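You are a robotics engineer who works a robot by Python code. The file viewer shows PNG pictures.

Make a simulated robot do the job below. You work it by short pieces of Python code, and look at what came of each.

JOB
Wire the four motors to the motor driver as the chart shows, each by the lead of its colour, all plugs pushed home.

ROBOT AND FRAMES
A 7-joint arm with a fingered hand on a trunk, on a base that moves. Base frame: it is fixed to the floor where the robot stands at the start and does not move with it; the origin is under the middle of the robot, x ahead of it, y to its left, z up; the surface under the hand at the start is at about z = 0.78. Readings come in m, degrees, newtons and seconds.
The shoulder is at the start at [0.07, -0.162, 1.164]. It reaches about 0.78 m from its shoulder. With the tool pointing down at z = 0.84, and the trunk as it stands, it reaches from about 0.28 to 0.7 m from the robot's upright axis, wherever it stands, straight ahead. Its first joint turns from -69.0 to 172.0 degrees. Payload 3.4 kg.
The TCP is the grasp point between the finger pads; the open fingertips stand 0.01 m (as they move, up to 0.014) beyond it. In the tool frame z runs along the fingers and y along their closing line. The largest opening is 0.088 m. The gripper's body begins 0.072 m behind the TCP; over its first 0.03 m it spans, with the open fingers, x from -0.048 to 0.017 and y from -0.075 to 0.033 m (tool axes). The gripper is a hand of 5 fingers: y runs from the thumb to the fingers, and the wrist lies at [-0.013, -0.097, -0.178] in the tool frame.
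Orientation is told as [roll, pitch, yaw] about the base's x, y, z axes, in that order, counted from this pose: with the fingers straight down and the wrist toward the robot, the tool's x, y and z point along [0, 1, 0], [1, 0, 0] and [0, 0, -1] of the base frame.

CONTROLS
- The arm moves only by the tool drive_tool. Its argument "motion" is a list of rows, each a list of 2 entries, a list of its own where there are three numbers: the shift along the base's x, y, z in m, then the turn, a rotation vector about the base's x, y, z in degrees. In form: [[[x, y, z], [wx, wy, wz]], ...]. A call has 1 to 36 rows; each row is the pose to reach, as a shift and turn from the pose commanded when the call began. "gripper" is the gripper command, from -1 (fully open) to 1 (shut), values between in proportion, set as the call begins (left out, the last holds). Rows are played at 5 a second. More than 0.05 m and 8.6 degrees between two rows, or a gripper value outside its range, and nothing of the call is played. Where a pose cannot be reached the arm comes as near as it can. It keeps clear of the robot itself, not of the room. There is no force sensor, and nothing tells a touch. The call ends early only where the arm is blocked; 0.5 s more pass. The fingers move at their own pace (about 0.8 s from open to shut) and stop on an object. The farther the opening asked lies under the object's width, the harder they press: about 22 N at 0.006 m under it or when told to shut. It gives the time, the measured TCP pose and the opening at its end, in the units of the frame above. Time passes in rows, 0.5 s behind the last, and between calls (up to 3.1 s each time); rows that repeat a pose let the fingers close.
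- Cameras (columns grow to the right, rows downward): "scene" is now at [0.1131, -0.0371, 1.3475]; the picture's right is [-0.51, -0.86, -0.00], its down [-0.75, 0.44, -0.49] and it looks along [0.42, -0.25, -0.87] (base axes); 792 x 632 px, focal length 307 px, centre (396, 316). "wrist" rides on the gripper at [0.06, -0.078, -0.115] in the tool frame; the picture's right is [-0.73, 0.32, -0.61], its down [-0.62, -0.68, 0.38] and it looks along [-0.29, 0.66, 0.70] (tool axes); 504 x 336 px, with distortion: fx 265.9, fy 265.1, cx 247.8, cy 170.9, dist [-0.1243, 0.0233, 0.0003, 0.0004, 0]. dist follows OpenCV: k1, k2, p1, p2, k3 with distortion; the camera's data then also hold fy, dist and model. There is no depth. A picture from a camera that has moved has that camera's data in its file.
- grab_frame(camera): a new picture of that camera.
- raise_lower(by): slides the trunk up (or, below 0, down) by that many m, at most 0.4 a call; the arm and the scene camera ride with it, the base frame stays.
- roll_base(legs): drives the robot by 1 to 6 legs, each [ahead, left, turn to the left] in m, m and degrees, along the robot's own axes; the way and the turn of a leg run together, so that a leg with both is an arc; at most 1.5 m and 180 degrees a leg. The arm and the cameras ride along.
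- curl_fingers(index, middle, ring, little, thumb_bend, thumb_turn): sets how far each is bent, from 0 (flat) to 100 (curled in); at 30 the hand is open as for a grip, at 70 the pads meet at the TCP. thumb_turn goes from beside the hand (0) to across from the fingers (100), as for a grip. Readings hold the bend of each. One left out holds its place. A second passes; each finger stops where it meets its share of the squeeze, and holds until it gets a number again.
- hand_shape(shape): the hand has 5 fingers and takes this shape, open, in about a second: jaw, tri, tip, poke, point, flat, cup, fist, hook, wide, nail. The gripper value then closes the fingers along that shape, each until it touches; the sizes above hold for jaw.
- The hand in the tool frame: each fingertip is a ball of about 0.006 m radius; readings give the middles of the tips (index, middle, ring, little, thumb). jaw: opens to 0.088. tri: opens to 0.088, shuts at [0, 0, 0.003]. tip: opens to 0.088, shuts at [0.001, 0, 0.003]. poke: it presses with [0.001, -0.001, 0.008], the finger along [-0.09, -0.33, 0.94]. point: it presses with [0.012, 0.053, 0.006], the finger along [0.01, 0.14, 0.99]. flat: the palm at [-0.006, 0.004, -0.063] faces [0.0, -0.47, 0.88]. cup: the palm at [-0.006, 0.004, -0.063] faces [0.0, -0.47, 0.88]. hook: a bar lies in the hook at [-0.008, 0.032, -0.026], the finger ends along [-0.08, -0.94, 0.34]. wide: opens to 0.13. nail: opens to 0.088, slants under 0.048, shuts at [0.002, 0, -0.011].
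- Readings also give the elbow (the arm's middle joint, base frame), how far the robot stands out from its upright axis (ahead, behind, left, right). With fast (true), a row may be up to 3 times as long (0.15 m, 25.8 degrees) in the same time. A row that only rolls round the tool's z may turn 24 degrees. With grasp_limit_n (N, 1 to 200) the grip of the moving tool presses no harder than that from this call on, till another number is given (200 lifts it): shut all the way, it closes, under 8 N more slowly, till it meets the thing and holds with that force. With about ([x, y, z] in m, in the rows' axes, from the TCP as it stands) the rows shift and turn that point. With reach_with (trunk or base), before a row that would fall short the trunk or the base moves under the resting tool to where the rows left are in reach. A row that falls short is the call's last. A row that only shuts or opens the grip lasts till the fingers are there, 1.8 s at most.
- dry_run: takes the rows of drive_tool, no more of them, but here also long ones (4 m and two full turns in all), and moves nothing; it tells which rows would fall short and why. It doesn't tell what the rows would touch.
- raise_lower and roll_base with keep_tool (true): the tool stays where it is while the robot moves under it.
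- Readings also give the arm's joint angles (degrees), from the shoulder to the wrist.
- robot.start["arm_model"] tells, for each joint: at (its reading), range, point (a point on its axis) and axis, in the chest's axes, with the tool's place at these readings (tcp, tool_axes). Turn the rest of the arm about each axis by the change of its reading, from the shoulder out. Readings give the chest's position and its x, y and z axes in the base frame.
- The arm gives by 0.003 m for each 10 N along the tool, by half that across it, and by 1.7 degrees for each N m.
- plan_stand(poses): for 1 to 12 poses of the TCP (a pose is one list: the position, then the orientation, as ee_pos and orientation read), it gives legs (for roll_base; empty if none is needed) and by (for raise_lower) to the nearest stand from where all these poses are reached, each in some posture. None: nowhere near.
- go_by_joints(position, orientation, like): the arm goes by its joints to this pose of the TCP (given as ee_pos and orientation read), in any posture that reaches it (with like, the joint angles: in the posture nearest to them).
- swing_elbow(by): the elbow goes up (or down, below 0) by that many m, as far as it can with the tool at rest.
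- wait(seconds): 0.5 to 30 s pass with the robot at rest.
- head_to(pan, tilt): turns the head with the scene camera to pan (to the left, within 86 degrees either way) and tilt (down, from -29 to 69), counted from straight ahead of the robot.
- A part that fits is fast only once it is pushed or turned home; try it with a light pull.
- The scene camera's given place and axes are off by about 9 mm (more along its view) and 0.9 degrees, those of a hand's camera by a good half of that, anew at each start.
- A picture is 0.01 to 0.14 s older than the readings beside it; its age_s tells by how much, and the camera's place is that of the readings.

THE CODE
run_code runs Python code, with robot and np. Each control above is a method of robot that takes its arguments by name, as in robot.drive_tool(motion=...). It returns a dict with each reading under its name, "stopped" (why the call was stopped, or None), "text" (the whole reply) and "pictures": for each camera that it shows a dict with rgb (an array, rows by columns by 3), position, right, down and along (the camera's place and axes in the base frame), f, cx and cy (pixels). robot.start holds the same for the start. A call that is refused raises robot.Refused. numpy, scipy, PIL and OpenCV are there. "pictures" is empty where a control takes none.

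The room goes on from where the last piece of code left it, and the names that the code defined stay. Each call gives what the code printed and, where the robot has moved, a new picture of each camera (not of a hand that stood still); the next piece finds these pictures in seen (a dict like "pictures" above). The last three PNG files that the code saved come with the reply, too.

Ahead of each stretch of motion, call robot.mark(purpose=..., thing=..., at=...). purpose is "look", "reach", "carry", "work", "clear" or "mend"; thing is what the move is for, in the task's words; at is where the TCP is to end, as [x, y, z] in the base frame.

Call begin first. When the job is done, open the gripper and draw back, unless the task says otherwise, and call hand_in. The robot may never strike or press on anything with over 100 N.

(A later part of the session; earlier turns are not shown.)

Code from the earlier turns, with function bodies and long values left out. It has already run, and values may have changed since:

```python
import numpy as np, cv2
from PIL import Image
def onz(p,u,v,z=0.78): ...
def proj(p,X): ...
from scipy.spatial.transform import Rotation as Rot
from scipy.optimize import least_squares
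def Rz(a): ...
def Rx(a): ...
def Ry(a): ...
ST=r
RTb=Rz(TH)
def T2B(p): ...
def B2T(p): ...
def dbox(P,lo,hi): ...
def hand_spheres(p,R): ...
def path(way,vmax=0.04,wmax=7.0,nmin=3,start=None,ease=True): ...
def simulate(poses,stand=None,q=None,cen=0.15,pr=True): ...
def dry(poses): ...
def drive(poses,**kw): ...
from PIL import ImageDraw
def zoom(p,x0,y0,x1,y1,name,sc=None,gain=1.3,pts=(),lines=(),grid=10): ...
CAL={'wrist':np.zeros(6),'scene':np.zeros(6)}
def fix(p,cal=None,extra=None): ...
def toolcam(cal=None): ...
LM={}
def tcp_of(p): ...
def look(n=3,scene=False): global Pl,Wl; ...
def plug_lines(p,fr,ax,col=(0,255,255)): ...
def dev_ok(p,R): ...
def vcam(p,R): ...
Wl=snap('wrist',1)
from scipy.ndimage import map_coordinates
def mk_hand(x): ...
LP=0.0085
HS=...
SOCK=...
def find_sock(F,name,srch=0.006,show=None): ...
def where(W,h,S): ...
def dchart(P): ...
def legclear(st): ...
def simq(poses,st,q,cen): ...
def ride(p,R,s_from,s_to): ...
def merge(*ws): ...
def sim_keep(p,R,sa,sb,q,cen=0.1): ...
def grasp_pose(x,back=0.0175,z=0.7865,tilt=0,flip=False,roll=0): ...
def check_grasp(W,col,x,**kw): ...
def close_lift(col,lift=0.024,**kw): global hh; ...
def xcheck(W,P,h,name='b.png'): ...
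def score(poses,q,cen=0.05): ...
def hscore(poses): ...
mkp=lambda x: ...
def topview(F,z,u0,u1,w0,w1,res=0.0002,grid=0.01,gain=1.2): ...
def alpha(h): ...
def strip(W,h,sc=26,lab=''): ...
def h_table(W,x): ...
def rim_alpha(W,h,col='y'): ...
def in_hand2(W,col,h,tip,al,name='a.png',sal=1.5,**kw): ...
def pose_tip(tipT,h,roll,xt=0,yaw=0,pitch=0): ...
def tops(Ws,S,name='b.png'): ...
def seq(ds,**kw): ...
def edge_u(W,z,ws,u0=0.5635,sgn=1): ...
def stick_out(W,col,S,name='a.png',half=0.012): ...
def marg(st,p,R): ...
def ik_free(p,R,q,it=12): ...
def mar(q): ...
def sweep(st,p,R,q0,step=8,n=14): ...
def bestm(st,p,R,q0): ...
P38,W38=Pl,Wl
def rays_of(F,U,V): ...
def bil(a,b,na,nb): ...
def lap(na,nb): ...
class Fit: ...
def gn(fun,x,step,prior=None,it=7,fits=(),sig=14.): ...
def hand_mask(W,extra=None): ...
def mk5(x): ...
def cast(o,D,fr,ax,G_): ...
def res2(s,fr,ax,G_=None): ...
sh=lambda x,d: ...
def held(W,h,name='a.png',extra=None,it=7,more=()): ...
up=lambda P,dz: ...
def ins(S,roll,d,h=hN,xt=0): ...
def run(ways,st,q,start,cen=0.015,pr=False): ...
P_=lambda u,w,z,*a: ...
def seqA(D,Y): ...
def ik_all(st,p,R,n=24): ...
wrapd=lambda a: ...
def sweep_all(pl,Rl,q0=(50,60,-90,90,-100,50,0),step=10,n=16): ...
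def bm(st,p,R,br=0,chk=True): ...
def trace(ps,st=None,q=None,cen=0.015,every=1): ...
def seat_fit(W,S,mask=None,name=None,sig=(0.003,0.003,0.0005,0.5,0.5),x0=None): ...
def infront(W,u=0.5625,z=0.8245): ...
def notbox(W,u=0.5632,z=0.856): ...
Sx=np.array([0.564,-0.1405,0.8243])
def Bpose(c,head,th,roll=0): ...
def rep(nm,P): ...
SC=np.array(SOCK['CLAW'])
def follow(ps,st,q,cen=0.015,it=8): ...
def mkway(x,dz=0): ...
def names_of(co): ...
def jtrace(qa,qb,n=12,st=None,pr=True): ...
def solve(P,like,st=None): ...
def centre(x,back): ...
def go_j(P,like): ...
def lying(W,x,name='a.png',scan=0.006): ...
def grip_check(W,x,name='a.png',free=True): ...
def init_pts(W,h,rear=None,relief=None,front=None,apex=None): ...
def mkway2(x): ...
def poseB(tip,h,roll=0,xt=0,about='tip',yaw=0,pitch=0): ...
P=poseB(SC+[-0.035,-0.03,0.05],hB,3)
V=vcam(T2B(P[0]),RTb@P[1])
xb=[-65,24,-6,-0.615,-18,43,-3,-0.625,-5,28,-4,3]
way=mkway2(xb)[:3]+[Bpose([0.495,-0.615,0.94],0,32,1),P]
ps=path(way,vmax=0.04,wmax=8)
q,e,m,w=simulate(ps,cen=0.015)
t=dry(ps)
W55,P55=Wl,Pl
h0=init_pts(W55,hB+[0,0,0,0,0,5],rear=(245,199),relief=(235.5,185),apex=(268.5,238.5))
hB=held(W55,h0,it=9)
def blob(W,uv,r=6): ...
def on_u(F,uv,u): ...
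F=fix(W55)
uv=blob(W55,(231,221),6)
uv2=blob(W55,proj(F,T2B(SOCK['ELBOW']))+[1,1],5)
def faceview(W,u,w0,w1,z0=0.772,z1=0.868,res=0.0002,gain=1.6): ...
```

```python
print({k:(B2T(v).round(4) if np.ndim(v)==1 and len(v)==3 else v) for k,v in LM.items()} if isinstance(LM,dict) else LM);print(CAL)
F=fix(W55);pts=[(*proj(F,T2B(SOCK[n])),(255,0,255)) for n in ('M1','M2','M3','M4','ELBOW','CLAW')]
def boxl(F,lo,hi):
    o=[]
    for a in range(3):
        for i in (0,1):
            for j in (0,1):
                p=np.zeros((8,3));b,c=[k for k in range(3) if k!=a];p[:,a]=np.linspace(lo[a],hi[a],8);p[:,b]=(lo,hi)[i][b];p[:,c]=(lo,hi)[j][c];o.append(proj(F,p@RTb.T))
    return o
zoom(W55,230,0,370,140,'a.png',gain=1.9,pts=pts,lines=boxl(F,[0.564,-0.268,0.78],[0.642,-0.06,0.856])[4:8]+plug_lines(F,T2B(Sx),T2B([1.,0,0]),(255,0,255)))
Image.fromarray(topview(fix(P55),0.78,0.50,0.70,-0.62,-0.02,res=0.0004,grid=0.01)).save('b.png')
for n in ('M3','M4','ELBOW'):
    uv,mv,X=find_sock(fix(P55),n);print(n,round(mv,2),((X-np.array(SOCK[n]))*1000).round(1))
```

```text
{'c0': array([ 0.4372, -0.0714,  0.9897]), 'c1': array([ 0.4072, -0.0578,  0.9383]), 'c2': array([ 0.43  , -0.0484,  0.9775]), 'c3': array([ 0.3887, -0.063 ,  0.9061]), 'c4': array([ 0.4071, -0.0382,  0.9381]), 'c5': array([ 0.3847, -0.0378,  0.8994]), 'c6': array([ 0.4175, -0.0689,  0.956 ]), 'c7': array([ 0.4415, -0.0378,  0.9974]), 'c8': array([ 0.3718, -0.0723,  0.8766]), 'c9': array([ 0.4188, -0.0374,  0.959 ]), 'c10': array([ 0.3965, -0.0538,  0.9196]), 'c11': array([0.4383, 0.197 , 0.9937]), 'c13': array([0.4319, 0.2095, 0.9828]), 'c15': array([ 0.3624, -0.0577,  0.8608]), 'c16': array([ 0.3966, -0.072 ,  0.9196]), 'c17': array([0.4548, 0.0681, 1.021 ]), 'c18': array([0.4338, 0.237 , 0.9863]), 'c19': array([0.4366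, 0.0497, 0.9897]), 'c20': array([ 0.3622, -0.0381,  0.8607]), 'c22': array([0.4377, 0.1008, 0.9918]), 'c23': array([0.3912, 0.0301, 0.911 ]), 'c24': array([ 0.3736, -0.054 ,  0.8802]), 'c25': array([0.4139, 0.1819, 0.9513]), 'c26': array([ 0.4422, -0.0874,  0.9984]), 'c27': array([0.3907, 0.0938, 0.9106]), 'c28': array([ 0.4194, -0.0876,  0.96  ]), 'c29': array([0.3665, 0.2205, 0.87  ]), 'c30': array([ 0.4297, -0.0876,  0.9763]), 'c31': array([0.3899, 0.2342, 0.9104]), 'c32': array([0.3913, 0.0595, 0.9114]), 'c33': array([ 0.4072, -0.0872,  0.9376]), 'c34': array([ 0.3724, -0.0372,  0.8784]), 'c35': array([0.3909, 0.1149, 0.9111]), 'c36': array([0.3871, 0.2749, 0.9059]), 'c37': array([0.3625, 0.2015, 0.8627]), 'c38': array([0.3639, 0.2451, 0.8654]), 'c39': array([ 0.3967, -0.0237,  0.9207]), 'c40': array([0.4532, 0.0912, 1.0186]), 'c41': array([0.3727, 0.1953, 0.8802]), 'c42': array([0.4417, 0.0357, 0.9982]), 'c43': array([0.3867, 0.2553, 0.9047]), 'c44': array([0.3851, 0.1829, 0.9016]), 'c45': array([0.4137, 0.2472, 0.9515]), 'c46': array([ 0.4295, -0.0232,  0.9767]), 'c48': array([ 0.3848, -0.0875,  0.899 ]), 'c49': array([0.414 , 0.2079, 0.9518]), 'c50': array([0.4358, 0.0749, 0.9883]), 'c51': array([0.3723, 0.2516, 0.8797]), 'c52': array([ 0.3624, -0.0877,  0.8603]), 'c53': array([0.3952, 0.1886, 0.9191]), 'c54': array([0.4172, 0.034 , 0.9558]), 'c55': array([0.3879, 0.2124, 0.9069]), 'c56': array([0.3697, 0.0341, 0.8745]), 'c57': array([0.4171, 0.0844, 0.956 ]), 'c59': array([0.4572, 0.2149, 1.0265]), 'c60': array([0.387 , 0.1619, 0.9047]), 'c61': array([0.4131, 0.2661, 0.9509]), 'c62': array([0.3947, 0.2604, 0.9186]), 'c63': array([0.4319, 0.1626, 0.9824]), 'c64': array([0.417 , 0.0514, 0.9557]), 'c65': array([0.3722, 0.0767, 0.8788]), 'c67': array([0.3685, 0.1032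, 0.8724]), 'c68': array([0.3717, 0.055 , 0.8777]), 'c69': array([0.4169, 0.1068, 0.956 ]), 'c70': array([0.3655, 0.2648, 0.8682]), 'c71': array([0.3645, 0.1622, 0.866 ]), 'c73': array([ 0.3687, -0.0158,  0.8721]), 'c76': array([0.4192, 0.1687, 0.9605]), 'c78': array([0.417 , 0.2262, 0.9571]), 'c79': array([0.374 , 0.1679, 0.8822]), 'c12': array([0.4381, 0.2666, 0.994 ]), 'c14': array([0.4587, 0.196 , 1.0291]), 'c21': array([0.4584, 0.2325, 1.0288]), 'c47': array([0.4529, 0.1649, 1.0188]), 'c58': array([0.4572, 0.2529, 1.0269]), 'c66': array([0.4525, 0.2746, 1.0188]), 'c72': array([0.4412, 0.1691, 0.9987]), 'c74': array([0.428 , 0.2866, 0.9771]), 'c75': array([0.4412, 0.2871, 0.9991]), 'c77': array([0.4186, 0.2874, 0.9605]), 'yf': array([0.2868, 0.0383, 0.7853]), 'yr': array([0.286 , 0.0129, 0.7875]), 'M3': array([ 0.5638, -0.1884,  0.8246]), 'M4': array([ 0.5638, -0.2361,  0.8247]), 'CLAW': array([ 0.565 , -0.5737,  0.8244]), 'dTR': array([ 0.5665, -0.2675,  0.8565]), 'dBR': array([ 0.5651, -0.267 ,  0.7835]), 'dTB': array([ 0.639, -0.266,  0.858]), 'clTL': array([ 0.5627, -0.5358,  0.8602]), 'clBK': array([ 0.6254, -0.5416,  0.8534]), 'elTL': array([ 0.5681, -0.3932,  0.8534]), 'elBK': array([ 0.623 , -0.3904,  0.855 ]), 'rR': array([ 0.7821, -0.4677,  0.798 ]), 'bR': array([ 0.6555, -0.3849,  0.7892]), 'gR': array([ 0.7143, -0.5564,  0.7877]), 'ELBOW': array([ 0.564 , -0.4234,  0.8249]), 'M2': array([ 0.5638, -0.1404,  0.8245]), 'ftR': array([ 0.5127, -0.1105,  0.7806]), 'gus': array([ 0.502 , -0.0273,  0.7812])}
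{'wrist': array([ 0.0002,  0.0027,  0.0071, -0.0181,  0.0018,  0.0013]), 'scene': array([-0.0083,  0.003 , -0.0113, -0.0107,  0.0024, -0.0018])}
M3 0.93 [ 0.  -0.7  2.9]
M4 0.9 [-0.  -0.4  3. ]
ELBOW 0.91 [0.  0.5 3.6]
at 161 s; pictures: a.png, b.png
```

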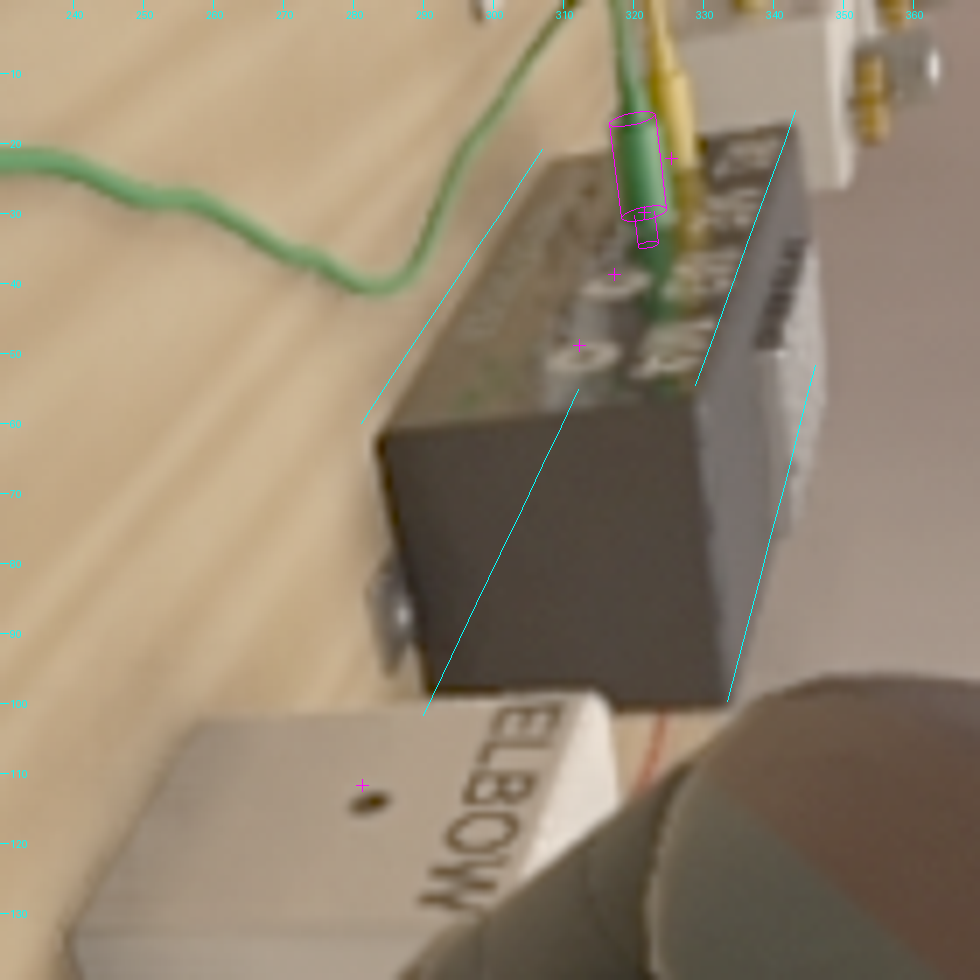

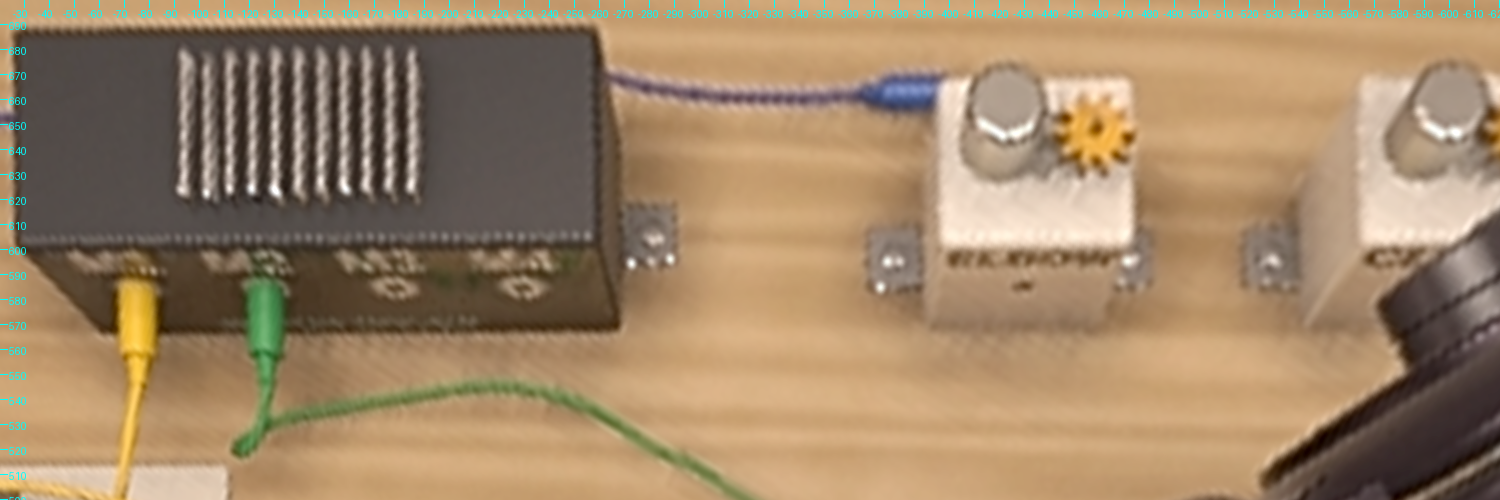

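```python
def pnp(W,obs,st_=0.003,sr=0.2,sl=0.0005):
    """obs: {name:(u,v,sigma)}; returns where the landmarks lie in this picture's own frame"""
    F=fix(W);c=B2T(F['position']);ks=list(obs)
    def pts(x):return [c+Rot.from_rotvec(x[3:6],degrees=True).apply(np.array(SOCK[k])+x[6+3*i:9+3*i]-c)+x[:3] for i,k in enumerate(ks)]
    def r_(x):return np.r_[np.concatenate([(proj(F,T2B(p))-obs[k][:2])/obs[k][2] for p,k in zip(pts(x),ks)]),x[:3]/st_,x[3:6]/sr,x[6:]/sl]
    o=least_squares(r_,np.zeros(6+3*len(ks)),x_scale=[1e-3]*3+[.2]*3+[1e-3]*3*len(ks));cov=np.linalg.inv(o.jac.T@o.jac)
    print('shift mm',(o.x[:3]*1000).round(1),'sd',(np.sqrt(np.diag(cov)[:3])*1000).round(1),'rot',o.x[3:6].round(2),'res',o.fun[:2*len(ks)].round(1));return dict(zip(ks,pts(o.x)))
sh_=[]
o={'CLAW':(*uv,0.3),'ELBOW':(*uv2,0.3)}
for n in ('M3','M4'):
    a,mv,X=find_sock(F,n,srch=0.012,show=sh_);print(n,a,mv);o[n]=(*a,0.4)
L_=pnp(W55,o);print(L_['CLAW'],L_['ELBOW']);Image.fromarray(np.hstack(sh_)).save('a.png')
where(W55,hB,L_['CLAW'])
```

```text
M3 [317.2641  40.156 ] 0.7368383407592773
M4 [312.5146  50.5957] 0.795590877532959
shift mm [-59.6 -53.4  95.4] sd [1.2 0.6 0.7] rot [-9.71 -0.66 -3.14] res [-8.5  0.2 16.4  2.8 -1.3 -5.7  4.3 -6.2]
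[ 0.5106 -0.6511  0.9296] [ 0.5126 -0.5097  0.8653]
tip-S mm [ 21.6  47.4 -52.1] yaw -0.3 pitch 9.0
at 161 s; pictures: a.png
```

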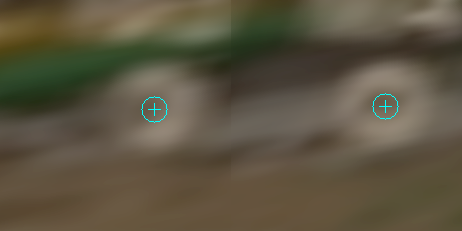

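```python
o['CLAW']=(*blob(W55,(231,221),6),0.3)
L_=pnp(W55,o);print(L_['CLAW'],L_['ELBOW']);where(W55,hB,L_['CLAW'])
Sc=L_['CLAW']
for d,xt in ((-0.015,0),(0,0),(0.005,0),(0.009,0),(0.009,15),(0.009,20)):
    P=poseB(Sc+[d,0,0],hB,3,xt,'pinch');H_,r_=hand_spheres(*P);dd=dbox(H_,Sc+[0,-0.033,-0.0445],Sc+[0.057,0.033,0.034])-r_;print(d,xt,(dd*1000).round(0)[:8])
zoom(P38,318,322,372,370,'a.png',gain=2.0,grid=5)
```

```text
shift mm [3.4 0.2 1.2] sd [1.4 0.8 1.1] rot [-0.17 -0.04  0.06] res [-0.2  0.  -0.  -0.3  0.4  0.3  0.1  0.1]
[ 0.5684 -0.5735  0.8256] [ 0.5674 -0.4235  0.8255]
tip-S mm [-36.2 -30.2  51.8] yaw -0.3 pitch 9.0
-0.015 0 [34. 44. 52. 58. 33. 43. 31. 12.]
0 0 [19. 29. 37. 44. 25. 31. 16.  1.]
0.005 0 [14. 24. 32. 39. 23. 27. 11.  1.]
0.009 0 [10. 20. 28. 35. 22. 24.  7.  1.]
0.009 15 [10. 25. 37. 45. 30. 34. 14.  6.]
0.009 20 [10. 26. 39. 49. 33. 37. 17.  9.]
at 161 s; pictures: a.png
```

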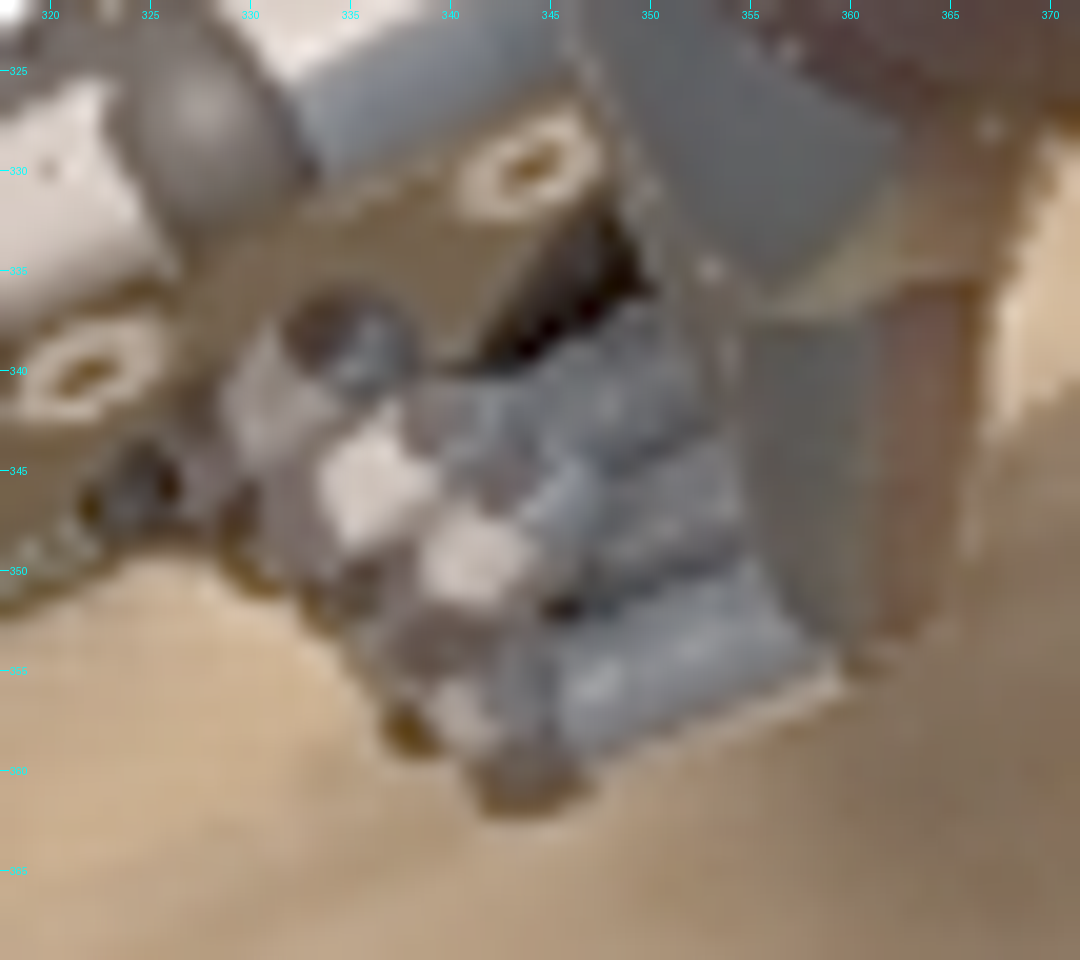

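```python
p,R=tcp_of(W38);F38=fix(P38)
def on_x(uv,x):
    d=R.T@rays_of(F38,np.array([uv[0]*1.]),np.array([uv[1]*1.]))[0];c=R.T@(F38['position']-p);return (c+d*(x-c[0])/d[0]).round(4)
print([proj(F38,p+R@np.array(t)).round(1) for t in W38['st']['fingertips']])
for nm,uv_,x_ in (('little PIP',(343.3,359.5),-0.040),('little DIP',(339.5,353.5),-0.038),('little MCP',(358,352.5),-0.040),('ring PIP',(338.3,357),-0.027),('ring DIP',(333,348.5),-0.027),('mid PIP',(334,351),-0.013),('mid DIP',(330,345),-0.012)):print(nm,on_x(uv_,x_))
```

```text
[array([323.9, 346.4]), array([334.5, 339.1]), array([339.7, 343.7]), array([343.6, 347.3]), array([314. , 339.8])]
little PIP [-0.04    0.0156 -0.0368]
little DIP [-0.038  -0.0081 -0.0417]
little MCP [-0.04    0.0178 -0.0646]
ring PIP [-0.027   0.0251 -0.0267]
ring DIP [-0.027  -0.0135 -0.0358]
mid PIP [-0.013   0.0243 -0.023 ]
mid DIP [-0.012  -0.001  -0.0285]
at 161 s; pictures: none, as the robot has not moved
```

```python
HS=np.vstack([HS,[[-0.024,0.018,-0.033,0.007],[-0.038,0.014,-0.038,0.007],[-0.036,-0.004,-0.042,0.007],[-0.023,-0.003,-0.037,0.007]]])
def fing(P,S,hw=0.033,top=0.034):
    H_,r_=hand_spheres(*P);dd=dbox(H_,S+[0,-hw,-0.0445],S+[0.057,hw,top])-r_;return (dd[[6,7,18,19,20,21]]*1000).round(0)
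for d,xt in ((-0.009,0),(0,0),(0.004,2),(0.009,15)):print(d,xt,fing(poseB(Sc+[d,0,0],hB,-12,xt,'pinch'),Sc))
tg=poseB(Sc+[-0.009,0,0],hB,-12,1)
ps=path([poseB(Sc+[-0.022,-0.008,0.018],hB,-6,5),tg],vmax=0.02,wmax=5);trace(ps,every=2);dry(ps)
drive(ps)
look(3);W56=Wl
hB=held(W56,hB,it=8);where(W56,hB,Sc)
Image.fromarray(np.hstack([faceview(W,Sc[0],-0.625,-0.53,res=0.00015) for W in (W55,W56)])).save('b.png')
```

```text
-0.009 0 [25. 10. 13.  7.  9. 15.]
0 0 [16.  6.  4.  4.  3.  6.]
0.004 2 [13.  6.  1.  5.  3.  4.]
0.009 15 [14. 10.  4.  9.  8.  7.]
0 [ 0.517 -0.595  0.859] [5, 97, -101, 111, -101, -48, 112] m33 e0.000 arm ch367 dev165 self130 | hand ch450 dev49 tab78 wall365
2 [ 0.527 -0.578  0.836] [5, 92, -97, 104, -109, -48, 124] m33 e0.000 arm ch367 dev134 self130 | hand ch441 dev30 tab58 wall352
4 [ 0.538 -0.569  0.821] [5, 88, -95, 96, -118, -50, 139] m31 e0.000 arm ch367 dev111 self129 | hand ch441 dev9 tab40 wall338
5 [ 0.541 -0.568  0.818] [5, 87, -94, 94, -120, -50, 142] m30 e0.000 arm ch367 dev106 self129 | hand ch441 dev5 tab37 wall334
dry: every row is in reach
t 162.2 stop None T [ 0.5426 -0.5668  0.8189] ori [-25.5, -11.9, 97.5] w 0.0059 q [8.2, 87.3, -97.0, 94.8, -119.6, -49.3, 141.3] elbT [ 0.476 -0.7    1.223] base [0.2121, -0.3075, 38.1] chest 1.268
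tcpT [ 0.5422 -0.5682  0.8177] hand [ 84.37 -13.16 -25.03]
held [  2.1  -4.1 -10.5  16.4] [178.5 -25.9] sd [0.2 0.3 0.3 0.3] [0.6 0.5] mid [  2.2  -3.5 -10.8] rms 1.92 tip [-20.2  -3.5   0.4] alpha -49.2
tip-S mm [-7.8  0.2 -0.5] yaw 1.4 pitch -0.0
at 162 s; pictures: scene, wrist, a.png, b.png
```

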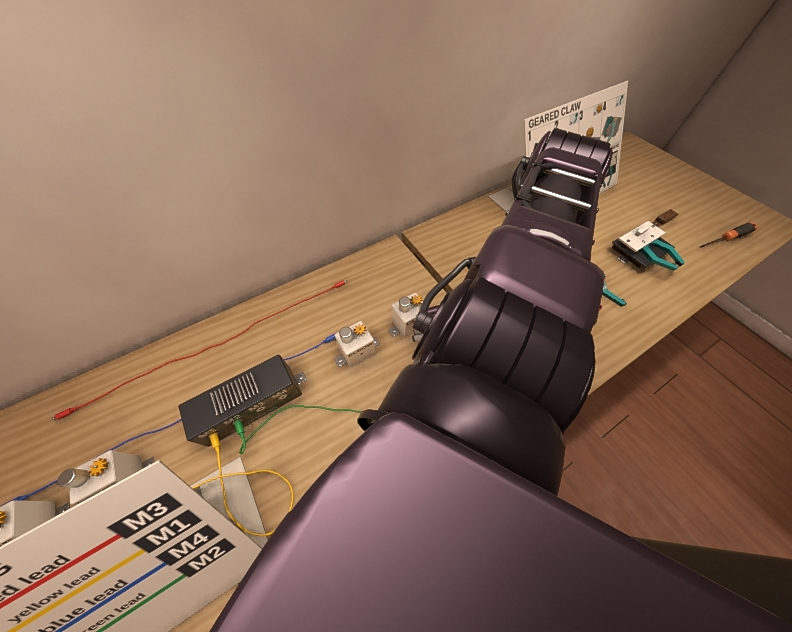

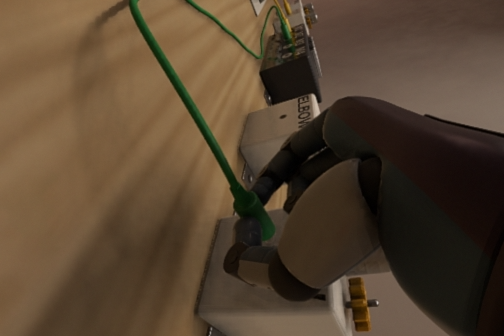

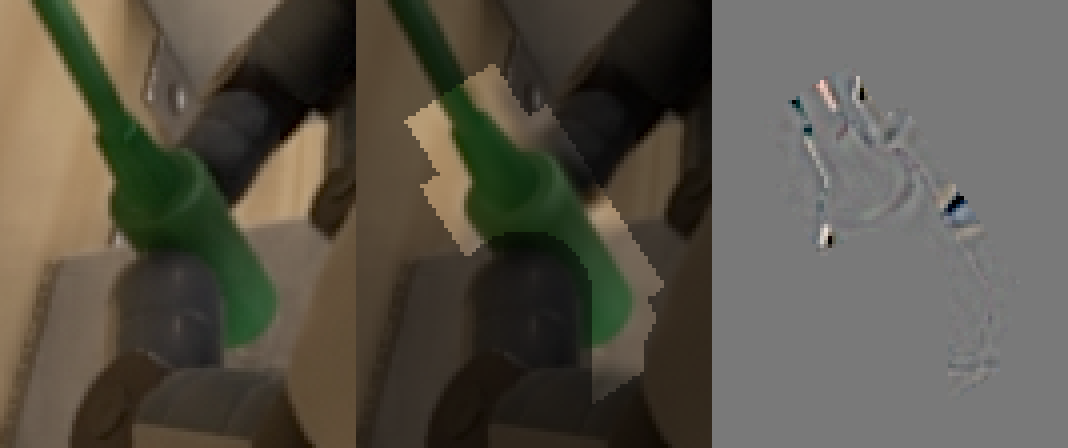

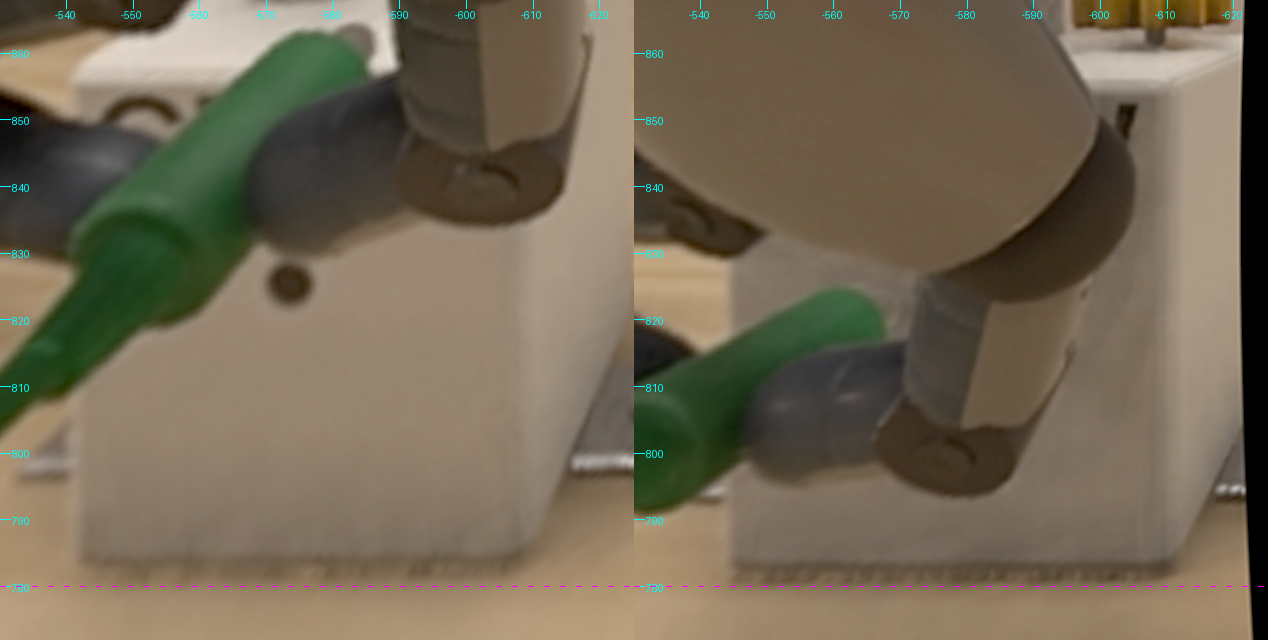

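```python
def edge_on_face(W,u,kind_,at,rng_,half=0.004,sgn=0,ch=None):
    F=fix(W);t=np.arange(-half,half,0.0001)+at;s=np.linspace(*rng_,30);T,S_=np.meshgrid(t,s)
    X=np.stack([0*T+u,T,S_] if kind_=='w' else [0*T+u,S_,T],-1);uv=proj(F,X@RTb.T);im=W['rgb'].astype(float);C=(im[...,0]-im[...,2])/(im.sum(2)+10) if ch=='c' else im.mean(2)
    pr=map_coordinates(C,[uv[...,1],uv[...,0]],order=3).mean(0);d=np.gradient(pr);d=np.abs(d) if sgn==0 else d*sgn;i=d.argmax();w=np.clip(d-0.5*d[i],0,None)*(np.abs(t-t[i])<0.0015);return (w*t).sum()/w.sum()
u_=Sc[0];E={}
for nm,W,dw in (('55',W55,0),('56',W56,-0.0025)):
    E[nm]=[edge_on_face(W,u_,'w',-0.5417+dw,(0.786,0.794),ch='c'),edge_on_face(W,u_,'w',-0.6085+dw,(0.80,0.825)),edge_on_face(W,u_,'z',0.7835,(-0.60,-0.555),half=0.003,ch='c')];print(nm,np.round(E[nm],4))
d=np.array(E['56'])-E['55'];print(d)
S56=Sc+[0,(d[0]+d[1])/2,d[2]]
F=fix(W56);o={'CLAW':(*proj(F,T2B(S56)),0.8),'ELBOW':(*blob(W56,(283,116),5),0.3)}
sh_=[]
a,mv,X=find_sock(F,'M4',srch=0.012,show=sh_);print(a,mv);o['M4']=(*a,0.6)
L_=pnp(W56,o);print(L_['CLAW'],S56);where(W56,hB,L_['CLAW']);zoom(W56,230,0,370,140,'a.png',gain=2.2,pts=[v[:2] for v in o.values()])
```

```text
55 [-0.5399 -0.608   0.7846]
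56 [-0.5429 -0.6097  0.7836]
[-0.003  -0.0016 -0.0011]
[286.673   51.6821] 0.3087675869464874
shift mm [ 3.6 -3.1 -0.1] sd [1.3 1.1 0.9] rot [ 0.07 -0.01  0.19] res [-0.2  0.4  0.1 -1.2 -0.1  2.4]
[ 0.5683 -0.5761  0.8246] [ 0.5684 -0.5758  0.8246]
tip-S mm [-7.7  2.8  0.6] yaw 1.4 pitch -0.0
at 162 s; pictures: a.png
```

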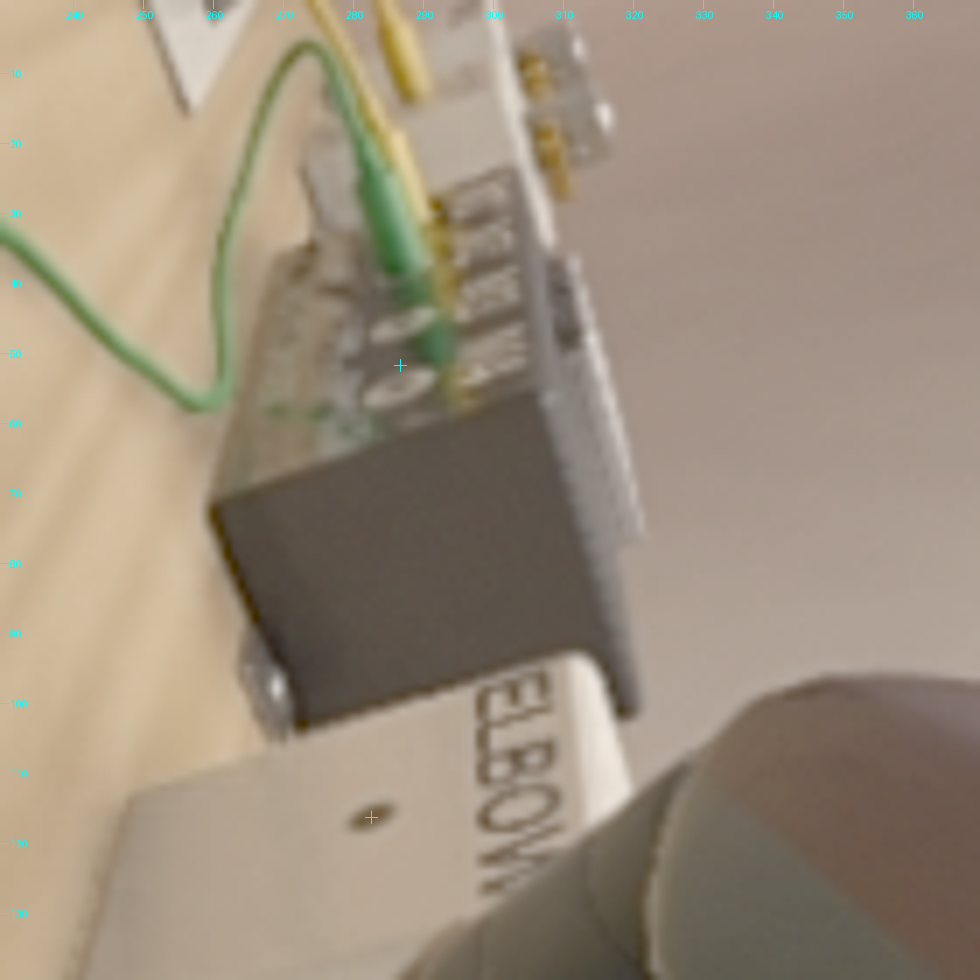

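```python
o['M4']=(286.5,54.9,0.4);o['M3']=(286.7,46.0,0.5)
L_=pnp(W56,o);S56=L_['CLAW'];print(S56);where(W56,hB,S56)
robot.mark(purpose='work',thing='green lead, plug into CLAW',at=T2B(poseB(S56+[0.009,0,0],hB,-12,12,'pinch')[0]).tolist())
drive([poseB(S56+[d,0,0],hB,-12,1) for d in (-0.005,-0.002)])
look(3);W57=Wl
hB=held(W57,hB,it=6)
def track(W,S,Eref,Sref,sh0):
    e=np.array([edge_on_face(W,S[0],'w',Eref[0]+sh0,(0.786,0.794),ch='c'),edge_on_face(W,S[0],'w',Eref[1]+sh0,(0.80,0.825)),edge_on_face(W,S[0],'z',Eref[2],(S[1]-0.026,S[1]+0.018),half=0.003,ch='c')]);d=e-Eref;print('edges',(d*1000).round(1));return np.array([S[0],Sref[1]+(d[0]+d[1])/2,Sref[2]+d[2]])
S57=track(W57,Sc,np.array(E['55']),Sc,-0.002);print(S57);where(W57,hB,S57)
zoom(W57,235,200,305,270,'b.png',gain=2.4,pts=[proj(fix(W57),T2B(S57))],lines=plug_lines(toolcam(),*mk_hand(hB)))
```

```text
shift mm [ 4.3 -1.6 -0.3] sd [1.3 1.  0.9] rot [-0.05 -0.01 -0.03] res [-0.2  0.1  0.1 -0.4 -0.2  0.2  0.3  0.1]
[ 0.5694 -0.5753  0.8241]
tip-S mm [-8.8  2.   1. ] yaw 1.4 pitch -0.0
t 162.9 stop None T [ 0.5492 -0.5678  0.8181] ori [-26.6, -11.9, 96.2] w 0.0059 q [8.1, 86.9, -96.8, 94.2, -117.5, -50.0, 140.2] elbT [ 0.473 -0.7    1.223] base [0.2121, -0.3075, 38.1] chest 1.268
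tcpT [ 0.5472 -0.5687  0.8173] hand [ 82.86 -13.13 -26.21]
held [ 2.2 -3.3 -9.8 16.9] [180.4 -24. ] sd [0.2 0.3 0.3 0.3] [0.4 0.4] mid [  2.2  -3.5 -10.8] rms 2.04 tip [-21.   -3.5   0.5] alpha -46.8
edges [ 0.4  0.8 -1.9]
[ 0.5684 -0.5729  0.8238]
tip-S mm [-2.3 -1.4  1.7] yaw -2.2 pitch 2.7
at 163 s; pictures: scene, wrist, a.png, b.png
```

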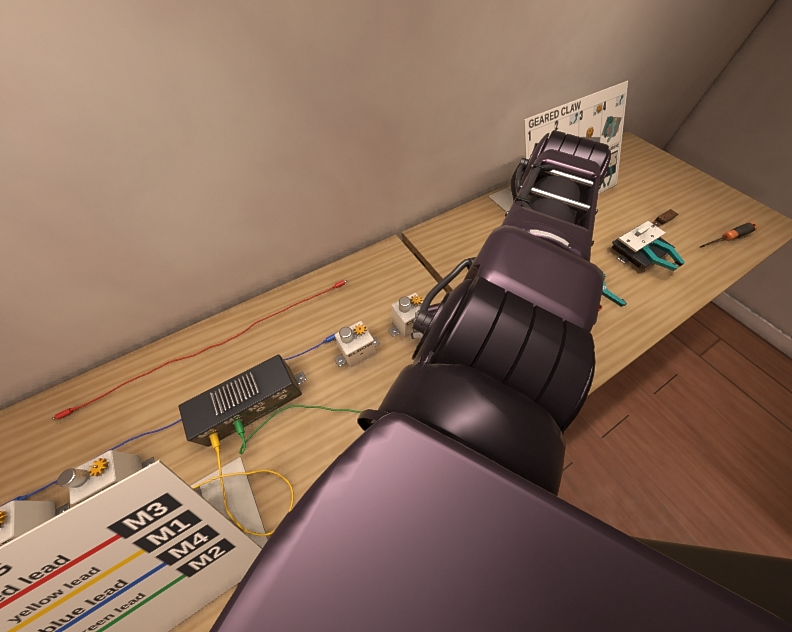

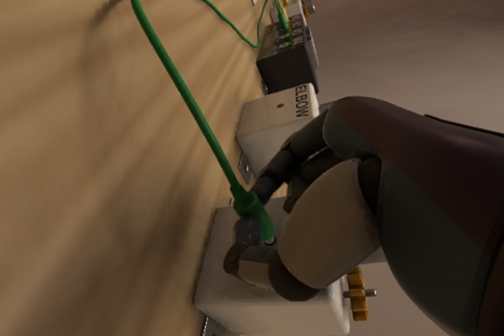

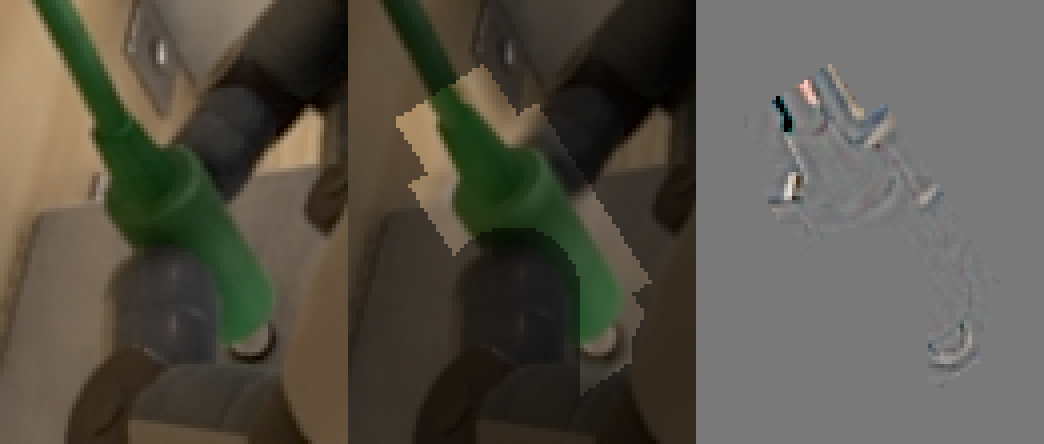

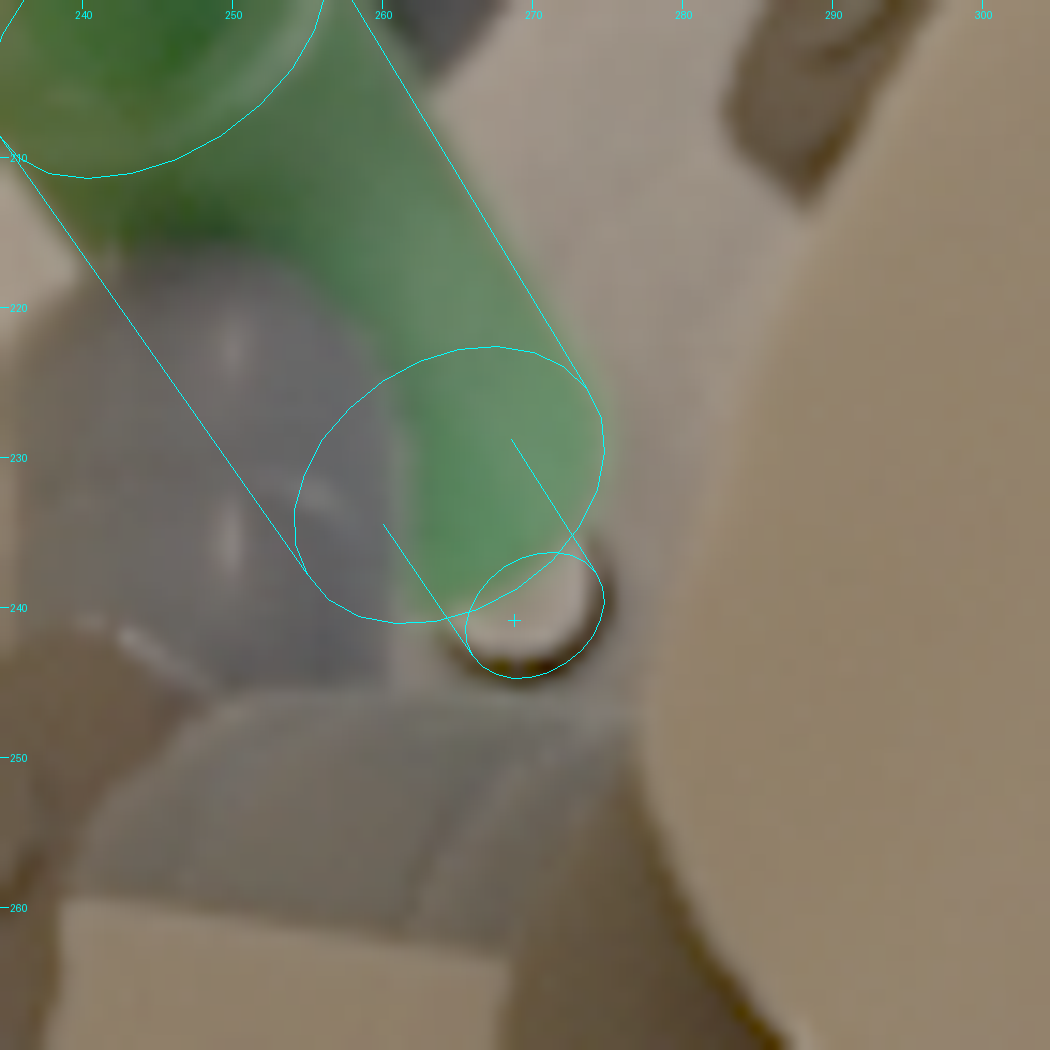

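```python
seq([(1.2,1.0,-0.7),(3.2,1.0,-0.8),(5.5,0.9,-0.8)]);print(ST['fingertips'][0],ST['fingertips'][4])
look(3);W58=Wl
h_=held(W58,hB,it=6)
S58=track(W58,Sc,np.array(E['55']),Sc,0.0);print(S58);where(W58,h_,S58)
zoom(W58,235,200,305,270,'b.png',gain=2.4,pts=[proj(fix(W58),T2B(S58))])
```

```text
t 164.0 stop None T [ 0.5525 -0.5669  0.8164] ori [-26.6, -11.8, 96.2] w 0.006 q [8.6, 86.5, -96.4, 93.4, -118.0, -49.5, 141.2] elbT [ 0.474 -0.7    1.223] base [0.2121, -0.3075, 38.1] chest 1.2665
[0.0027, 0.0061, -0.0106] [0.0016, -0.0131, -0.0111]
tcpT [ 0.5525 -0.5673  0.815 ] hand [ 83.08 -13.15 -26.15]
held [  2.2  -4.1 -10.8  15.7] [178.5 -23.9] sd [0.2 0.3 0.3 0.3] [0.4 0.4] mid [  2.2  -3.5 -10.8] rms 2.01 tip [-20.   -3.6  -1. ] alpha -47.8
edges [-0.3  2.2 -1.7]
[ 0.5684 -0.5725  0.8239]
tip-S mm [ 1.3 -0.5 -0. ] yaw -0.3 pitch 3.0
at 164 s; pictures: scene, wrist, a.png, b.png
```

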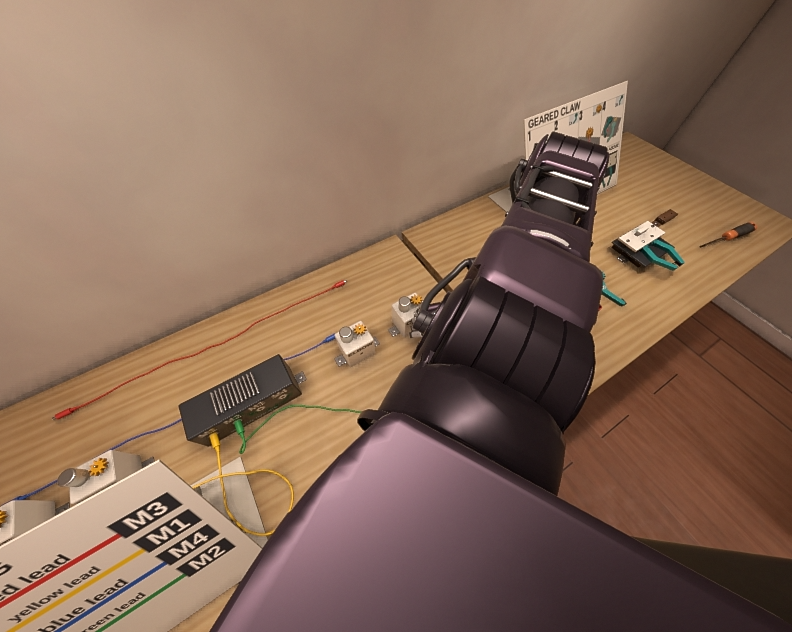

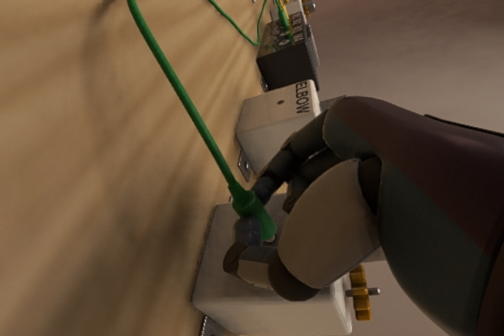

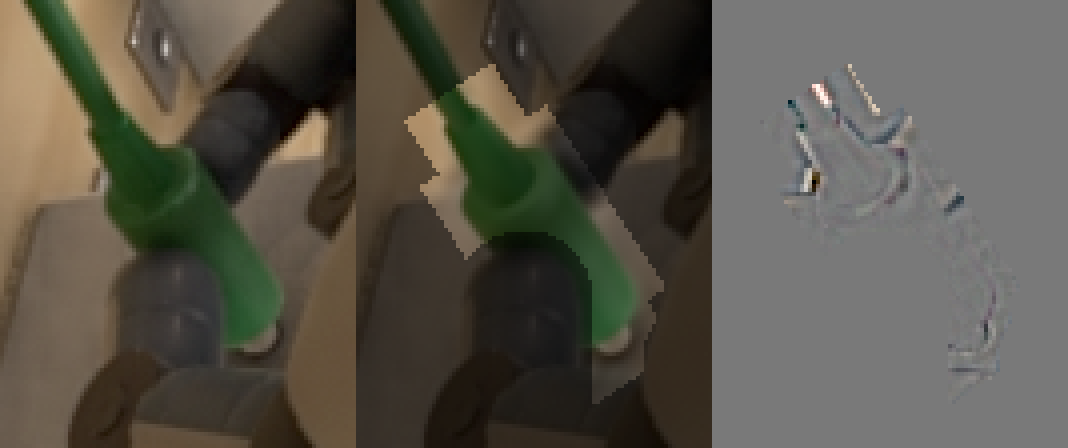

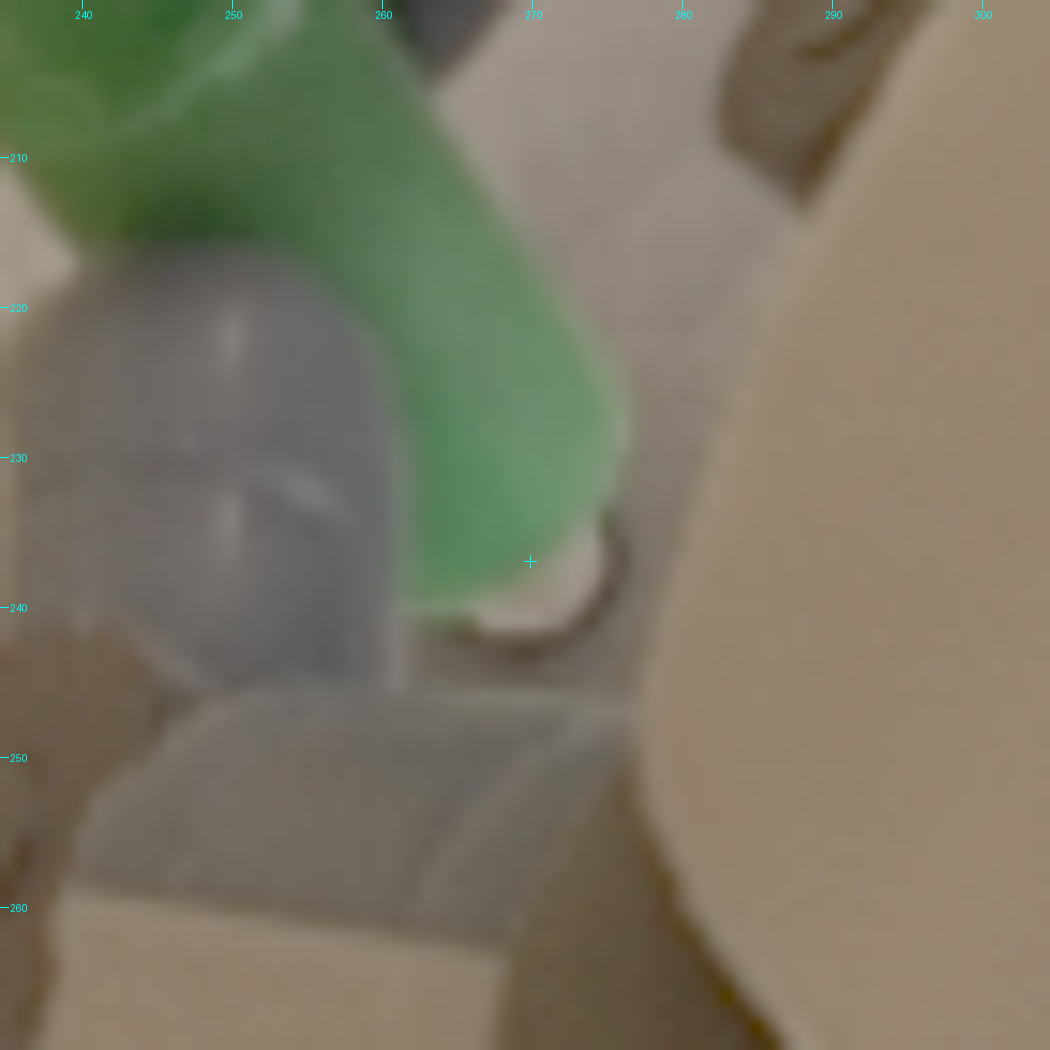

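```python
tip,ax=where(W58,h_,S58);Sn=tip-[0.0028,0,0];hB=h_
ps=[poseB(Sn+[d,0,0],hB,-12,x_,'pinch') for d,x_ in((0.0045,2),(0.0065,4),(0.0085,8),(0.0105,12),(0.012,14))];trace(ps[-1:])
drive(ps,grasp_limit_n=12);print(ST['fingertips'][0],ST['fingertips'][4])
look(3);W59=Wl
p,R=tcp_of(W59);print('pinch-S',((B2T(p+R@hB[:3])-Sn)*1000).round(1))
zoom(W59,205,160,315,270,'b.png',gain=2.4,lines=plug_lines(fix(W59),T2B(Sn),T2B([1.,0,0]),(255,0,255)))
```

```text
tip-S mm [ 1.3 -0.5 -0. ] yaw -0.3 pitch 3.0
0 [ 0.563 -0.568  0.818] [5, 84, -96, 93, -108, -59, 126] m22 e0.000 arm ch366 dev104 self128 | hand ch445 dev-5 tab35 wall323
t 165.4 stop None T [ 0.5594 -0.5665  0.8189] ori [-37.4, -12.3, 96.2] w 0.0061 q [5.3, 83.7, -96.7, 92.9, -108.5, -58.2, 126.6] elbT [ 0.476 -0.699  1.208] base [0.212, -0.3075, 38.1] chest 1.2668
[0.0026, 0.0069, -0.0095] [0.0046, -0.0142, -0.0117]
tcpT [ 0.5593 -0.5684  0.8185] hand [ 79.57 -15.27 -36.5 ]
pinch-S [-16.1  -0.7   0.9]
at 165 s; pictures: scene, wrist, b.png
```

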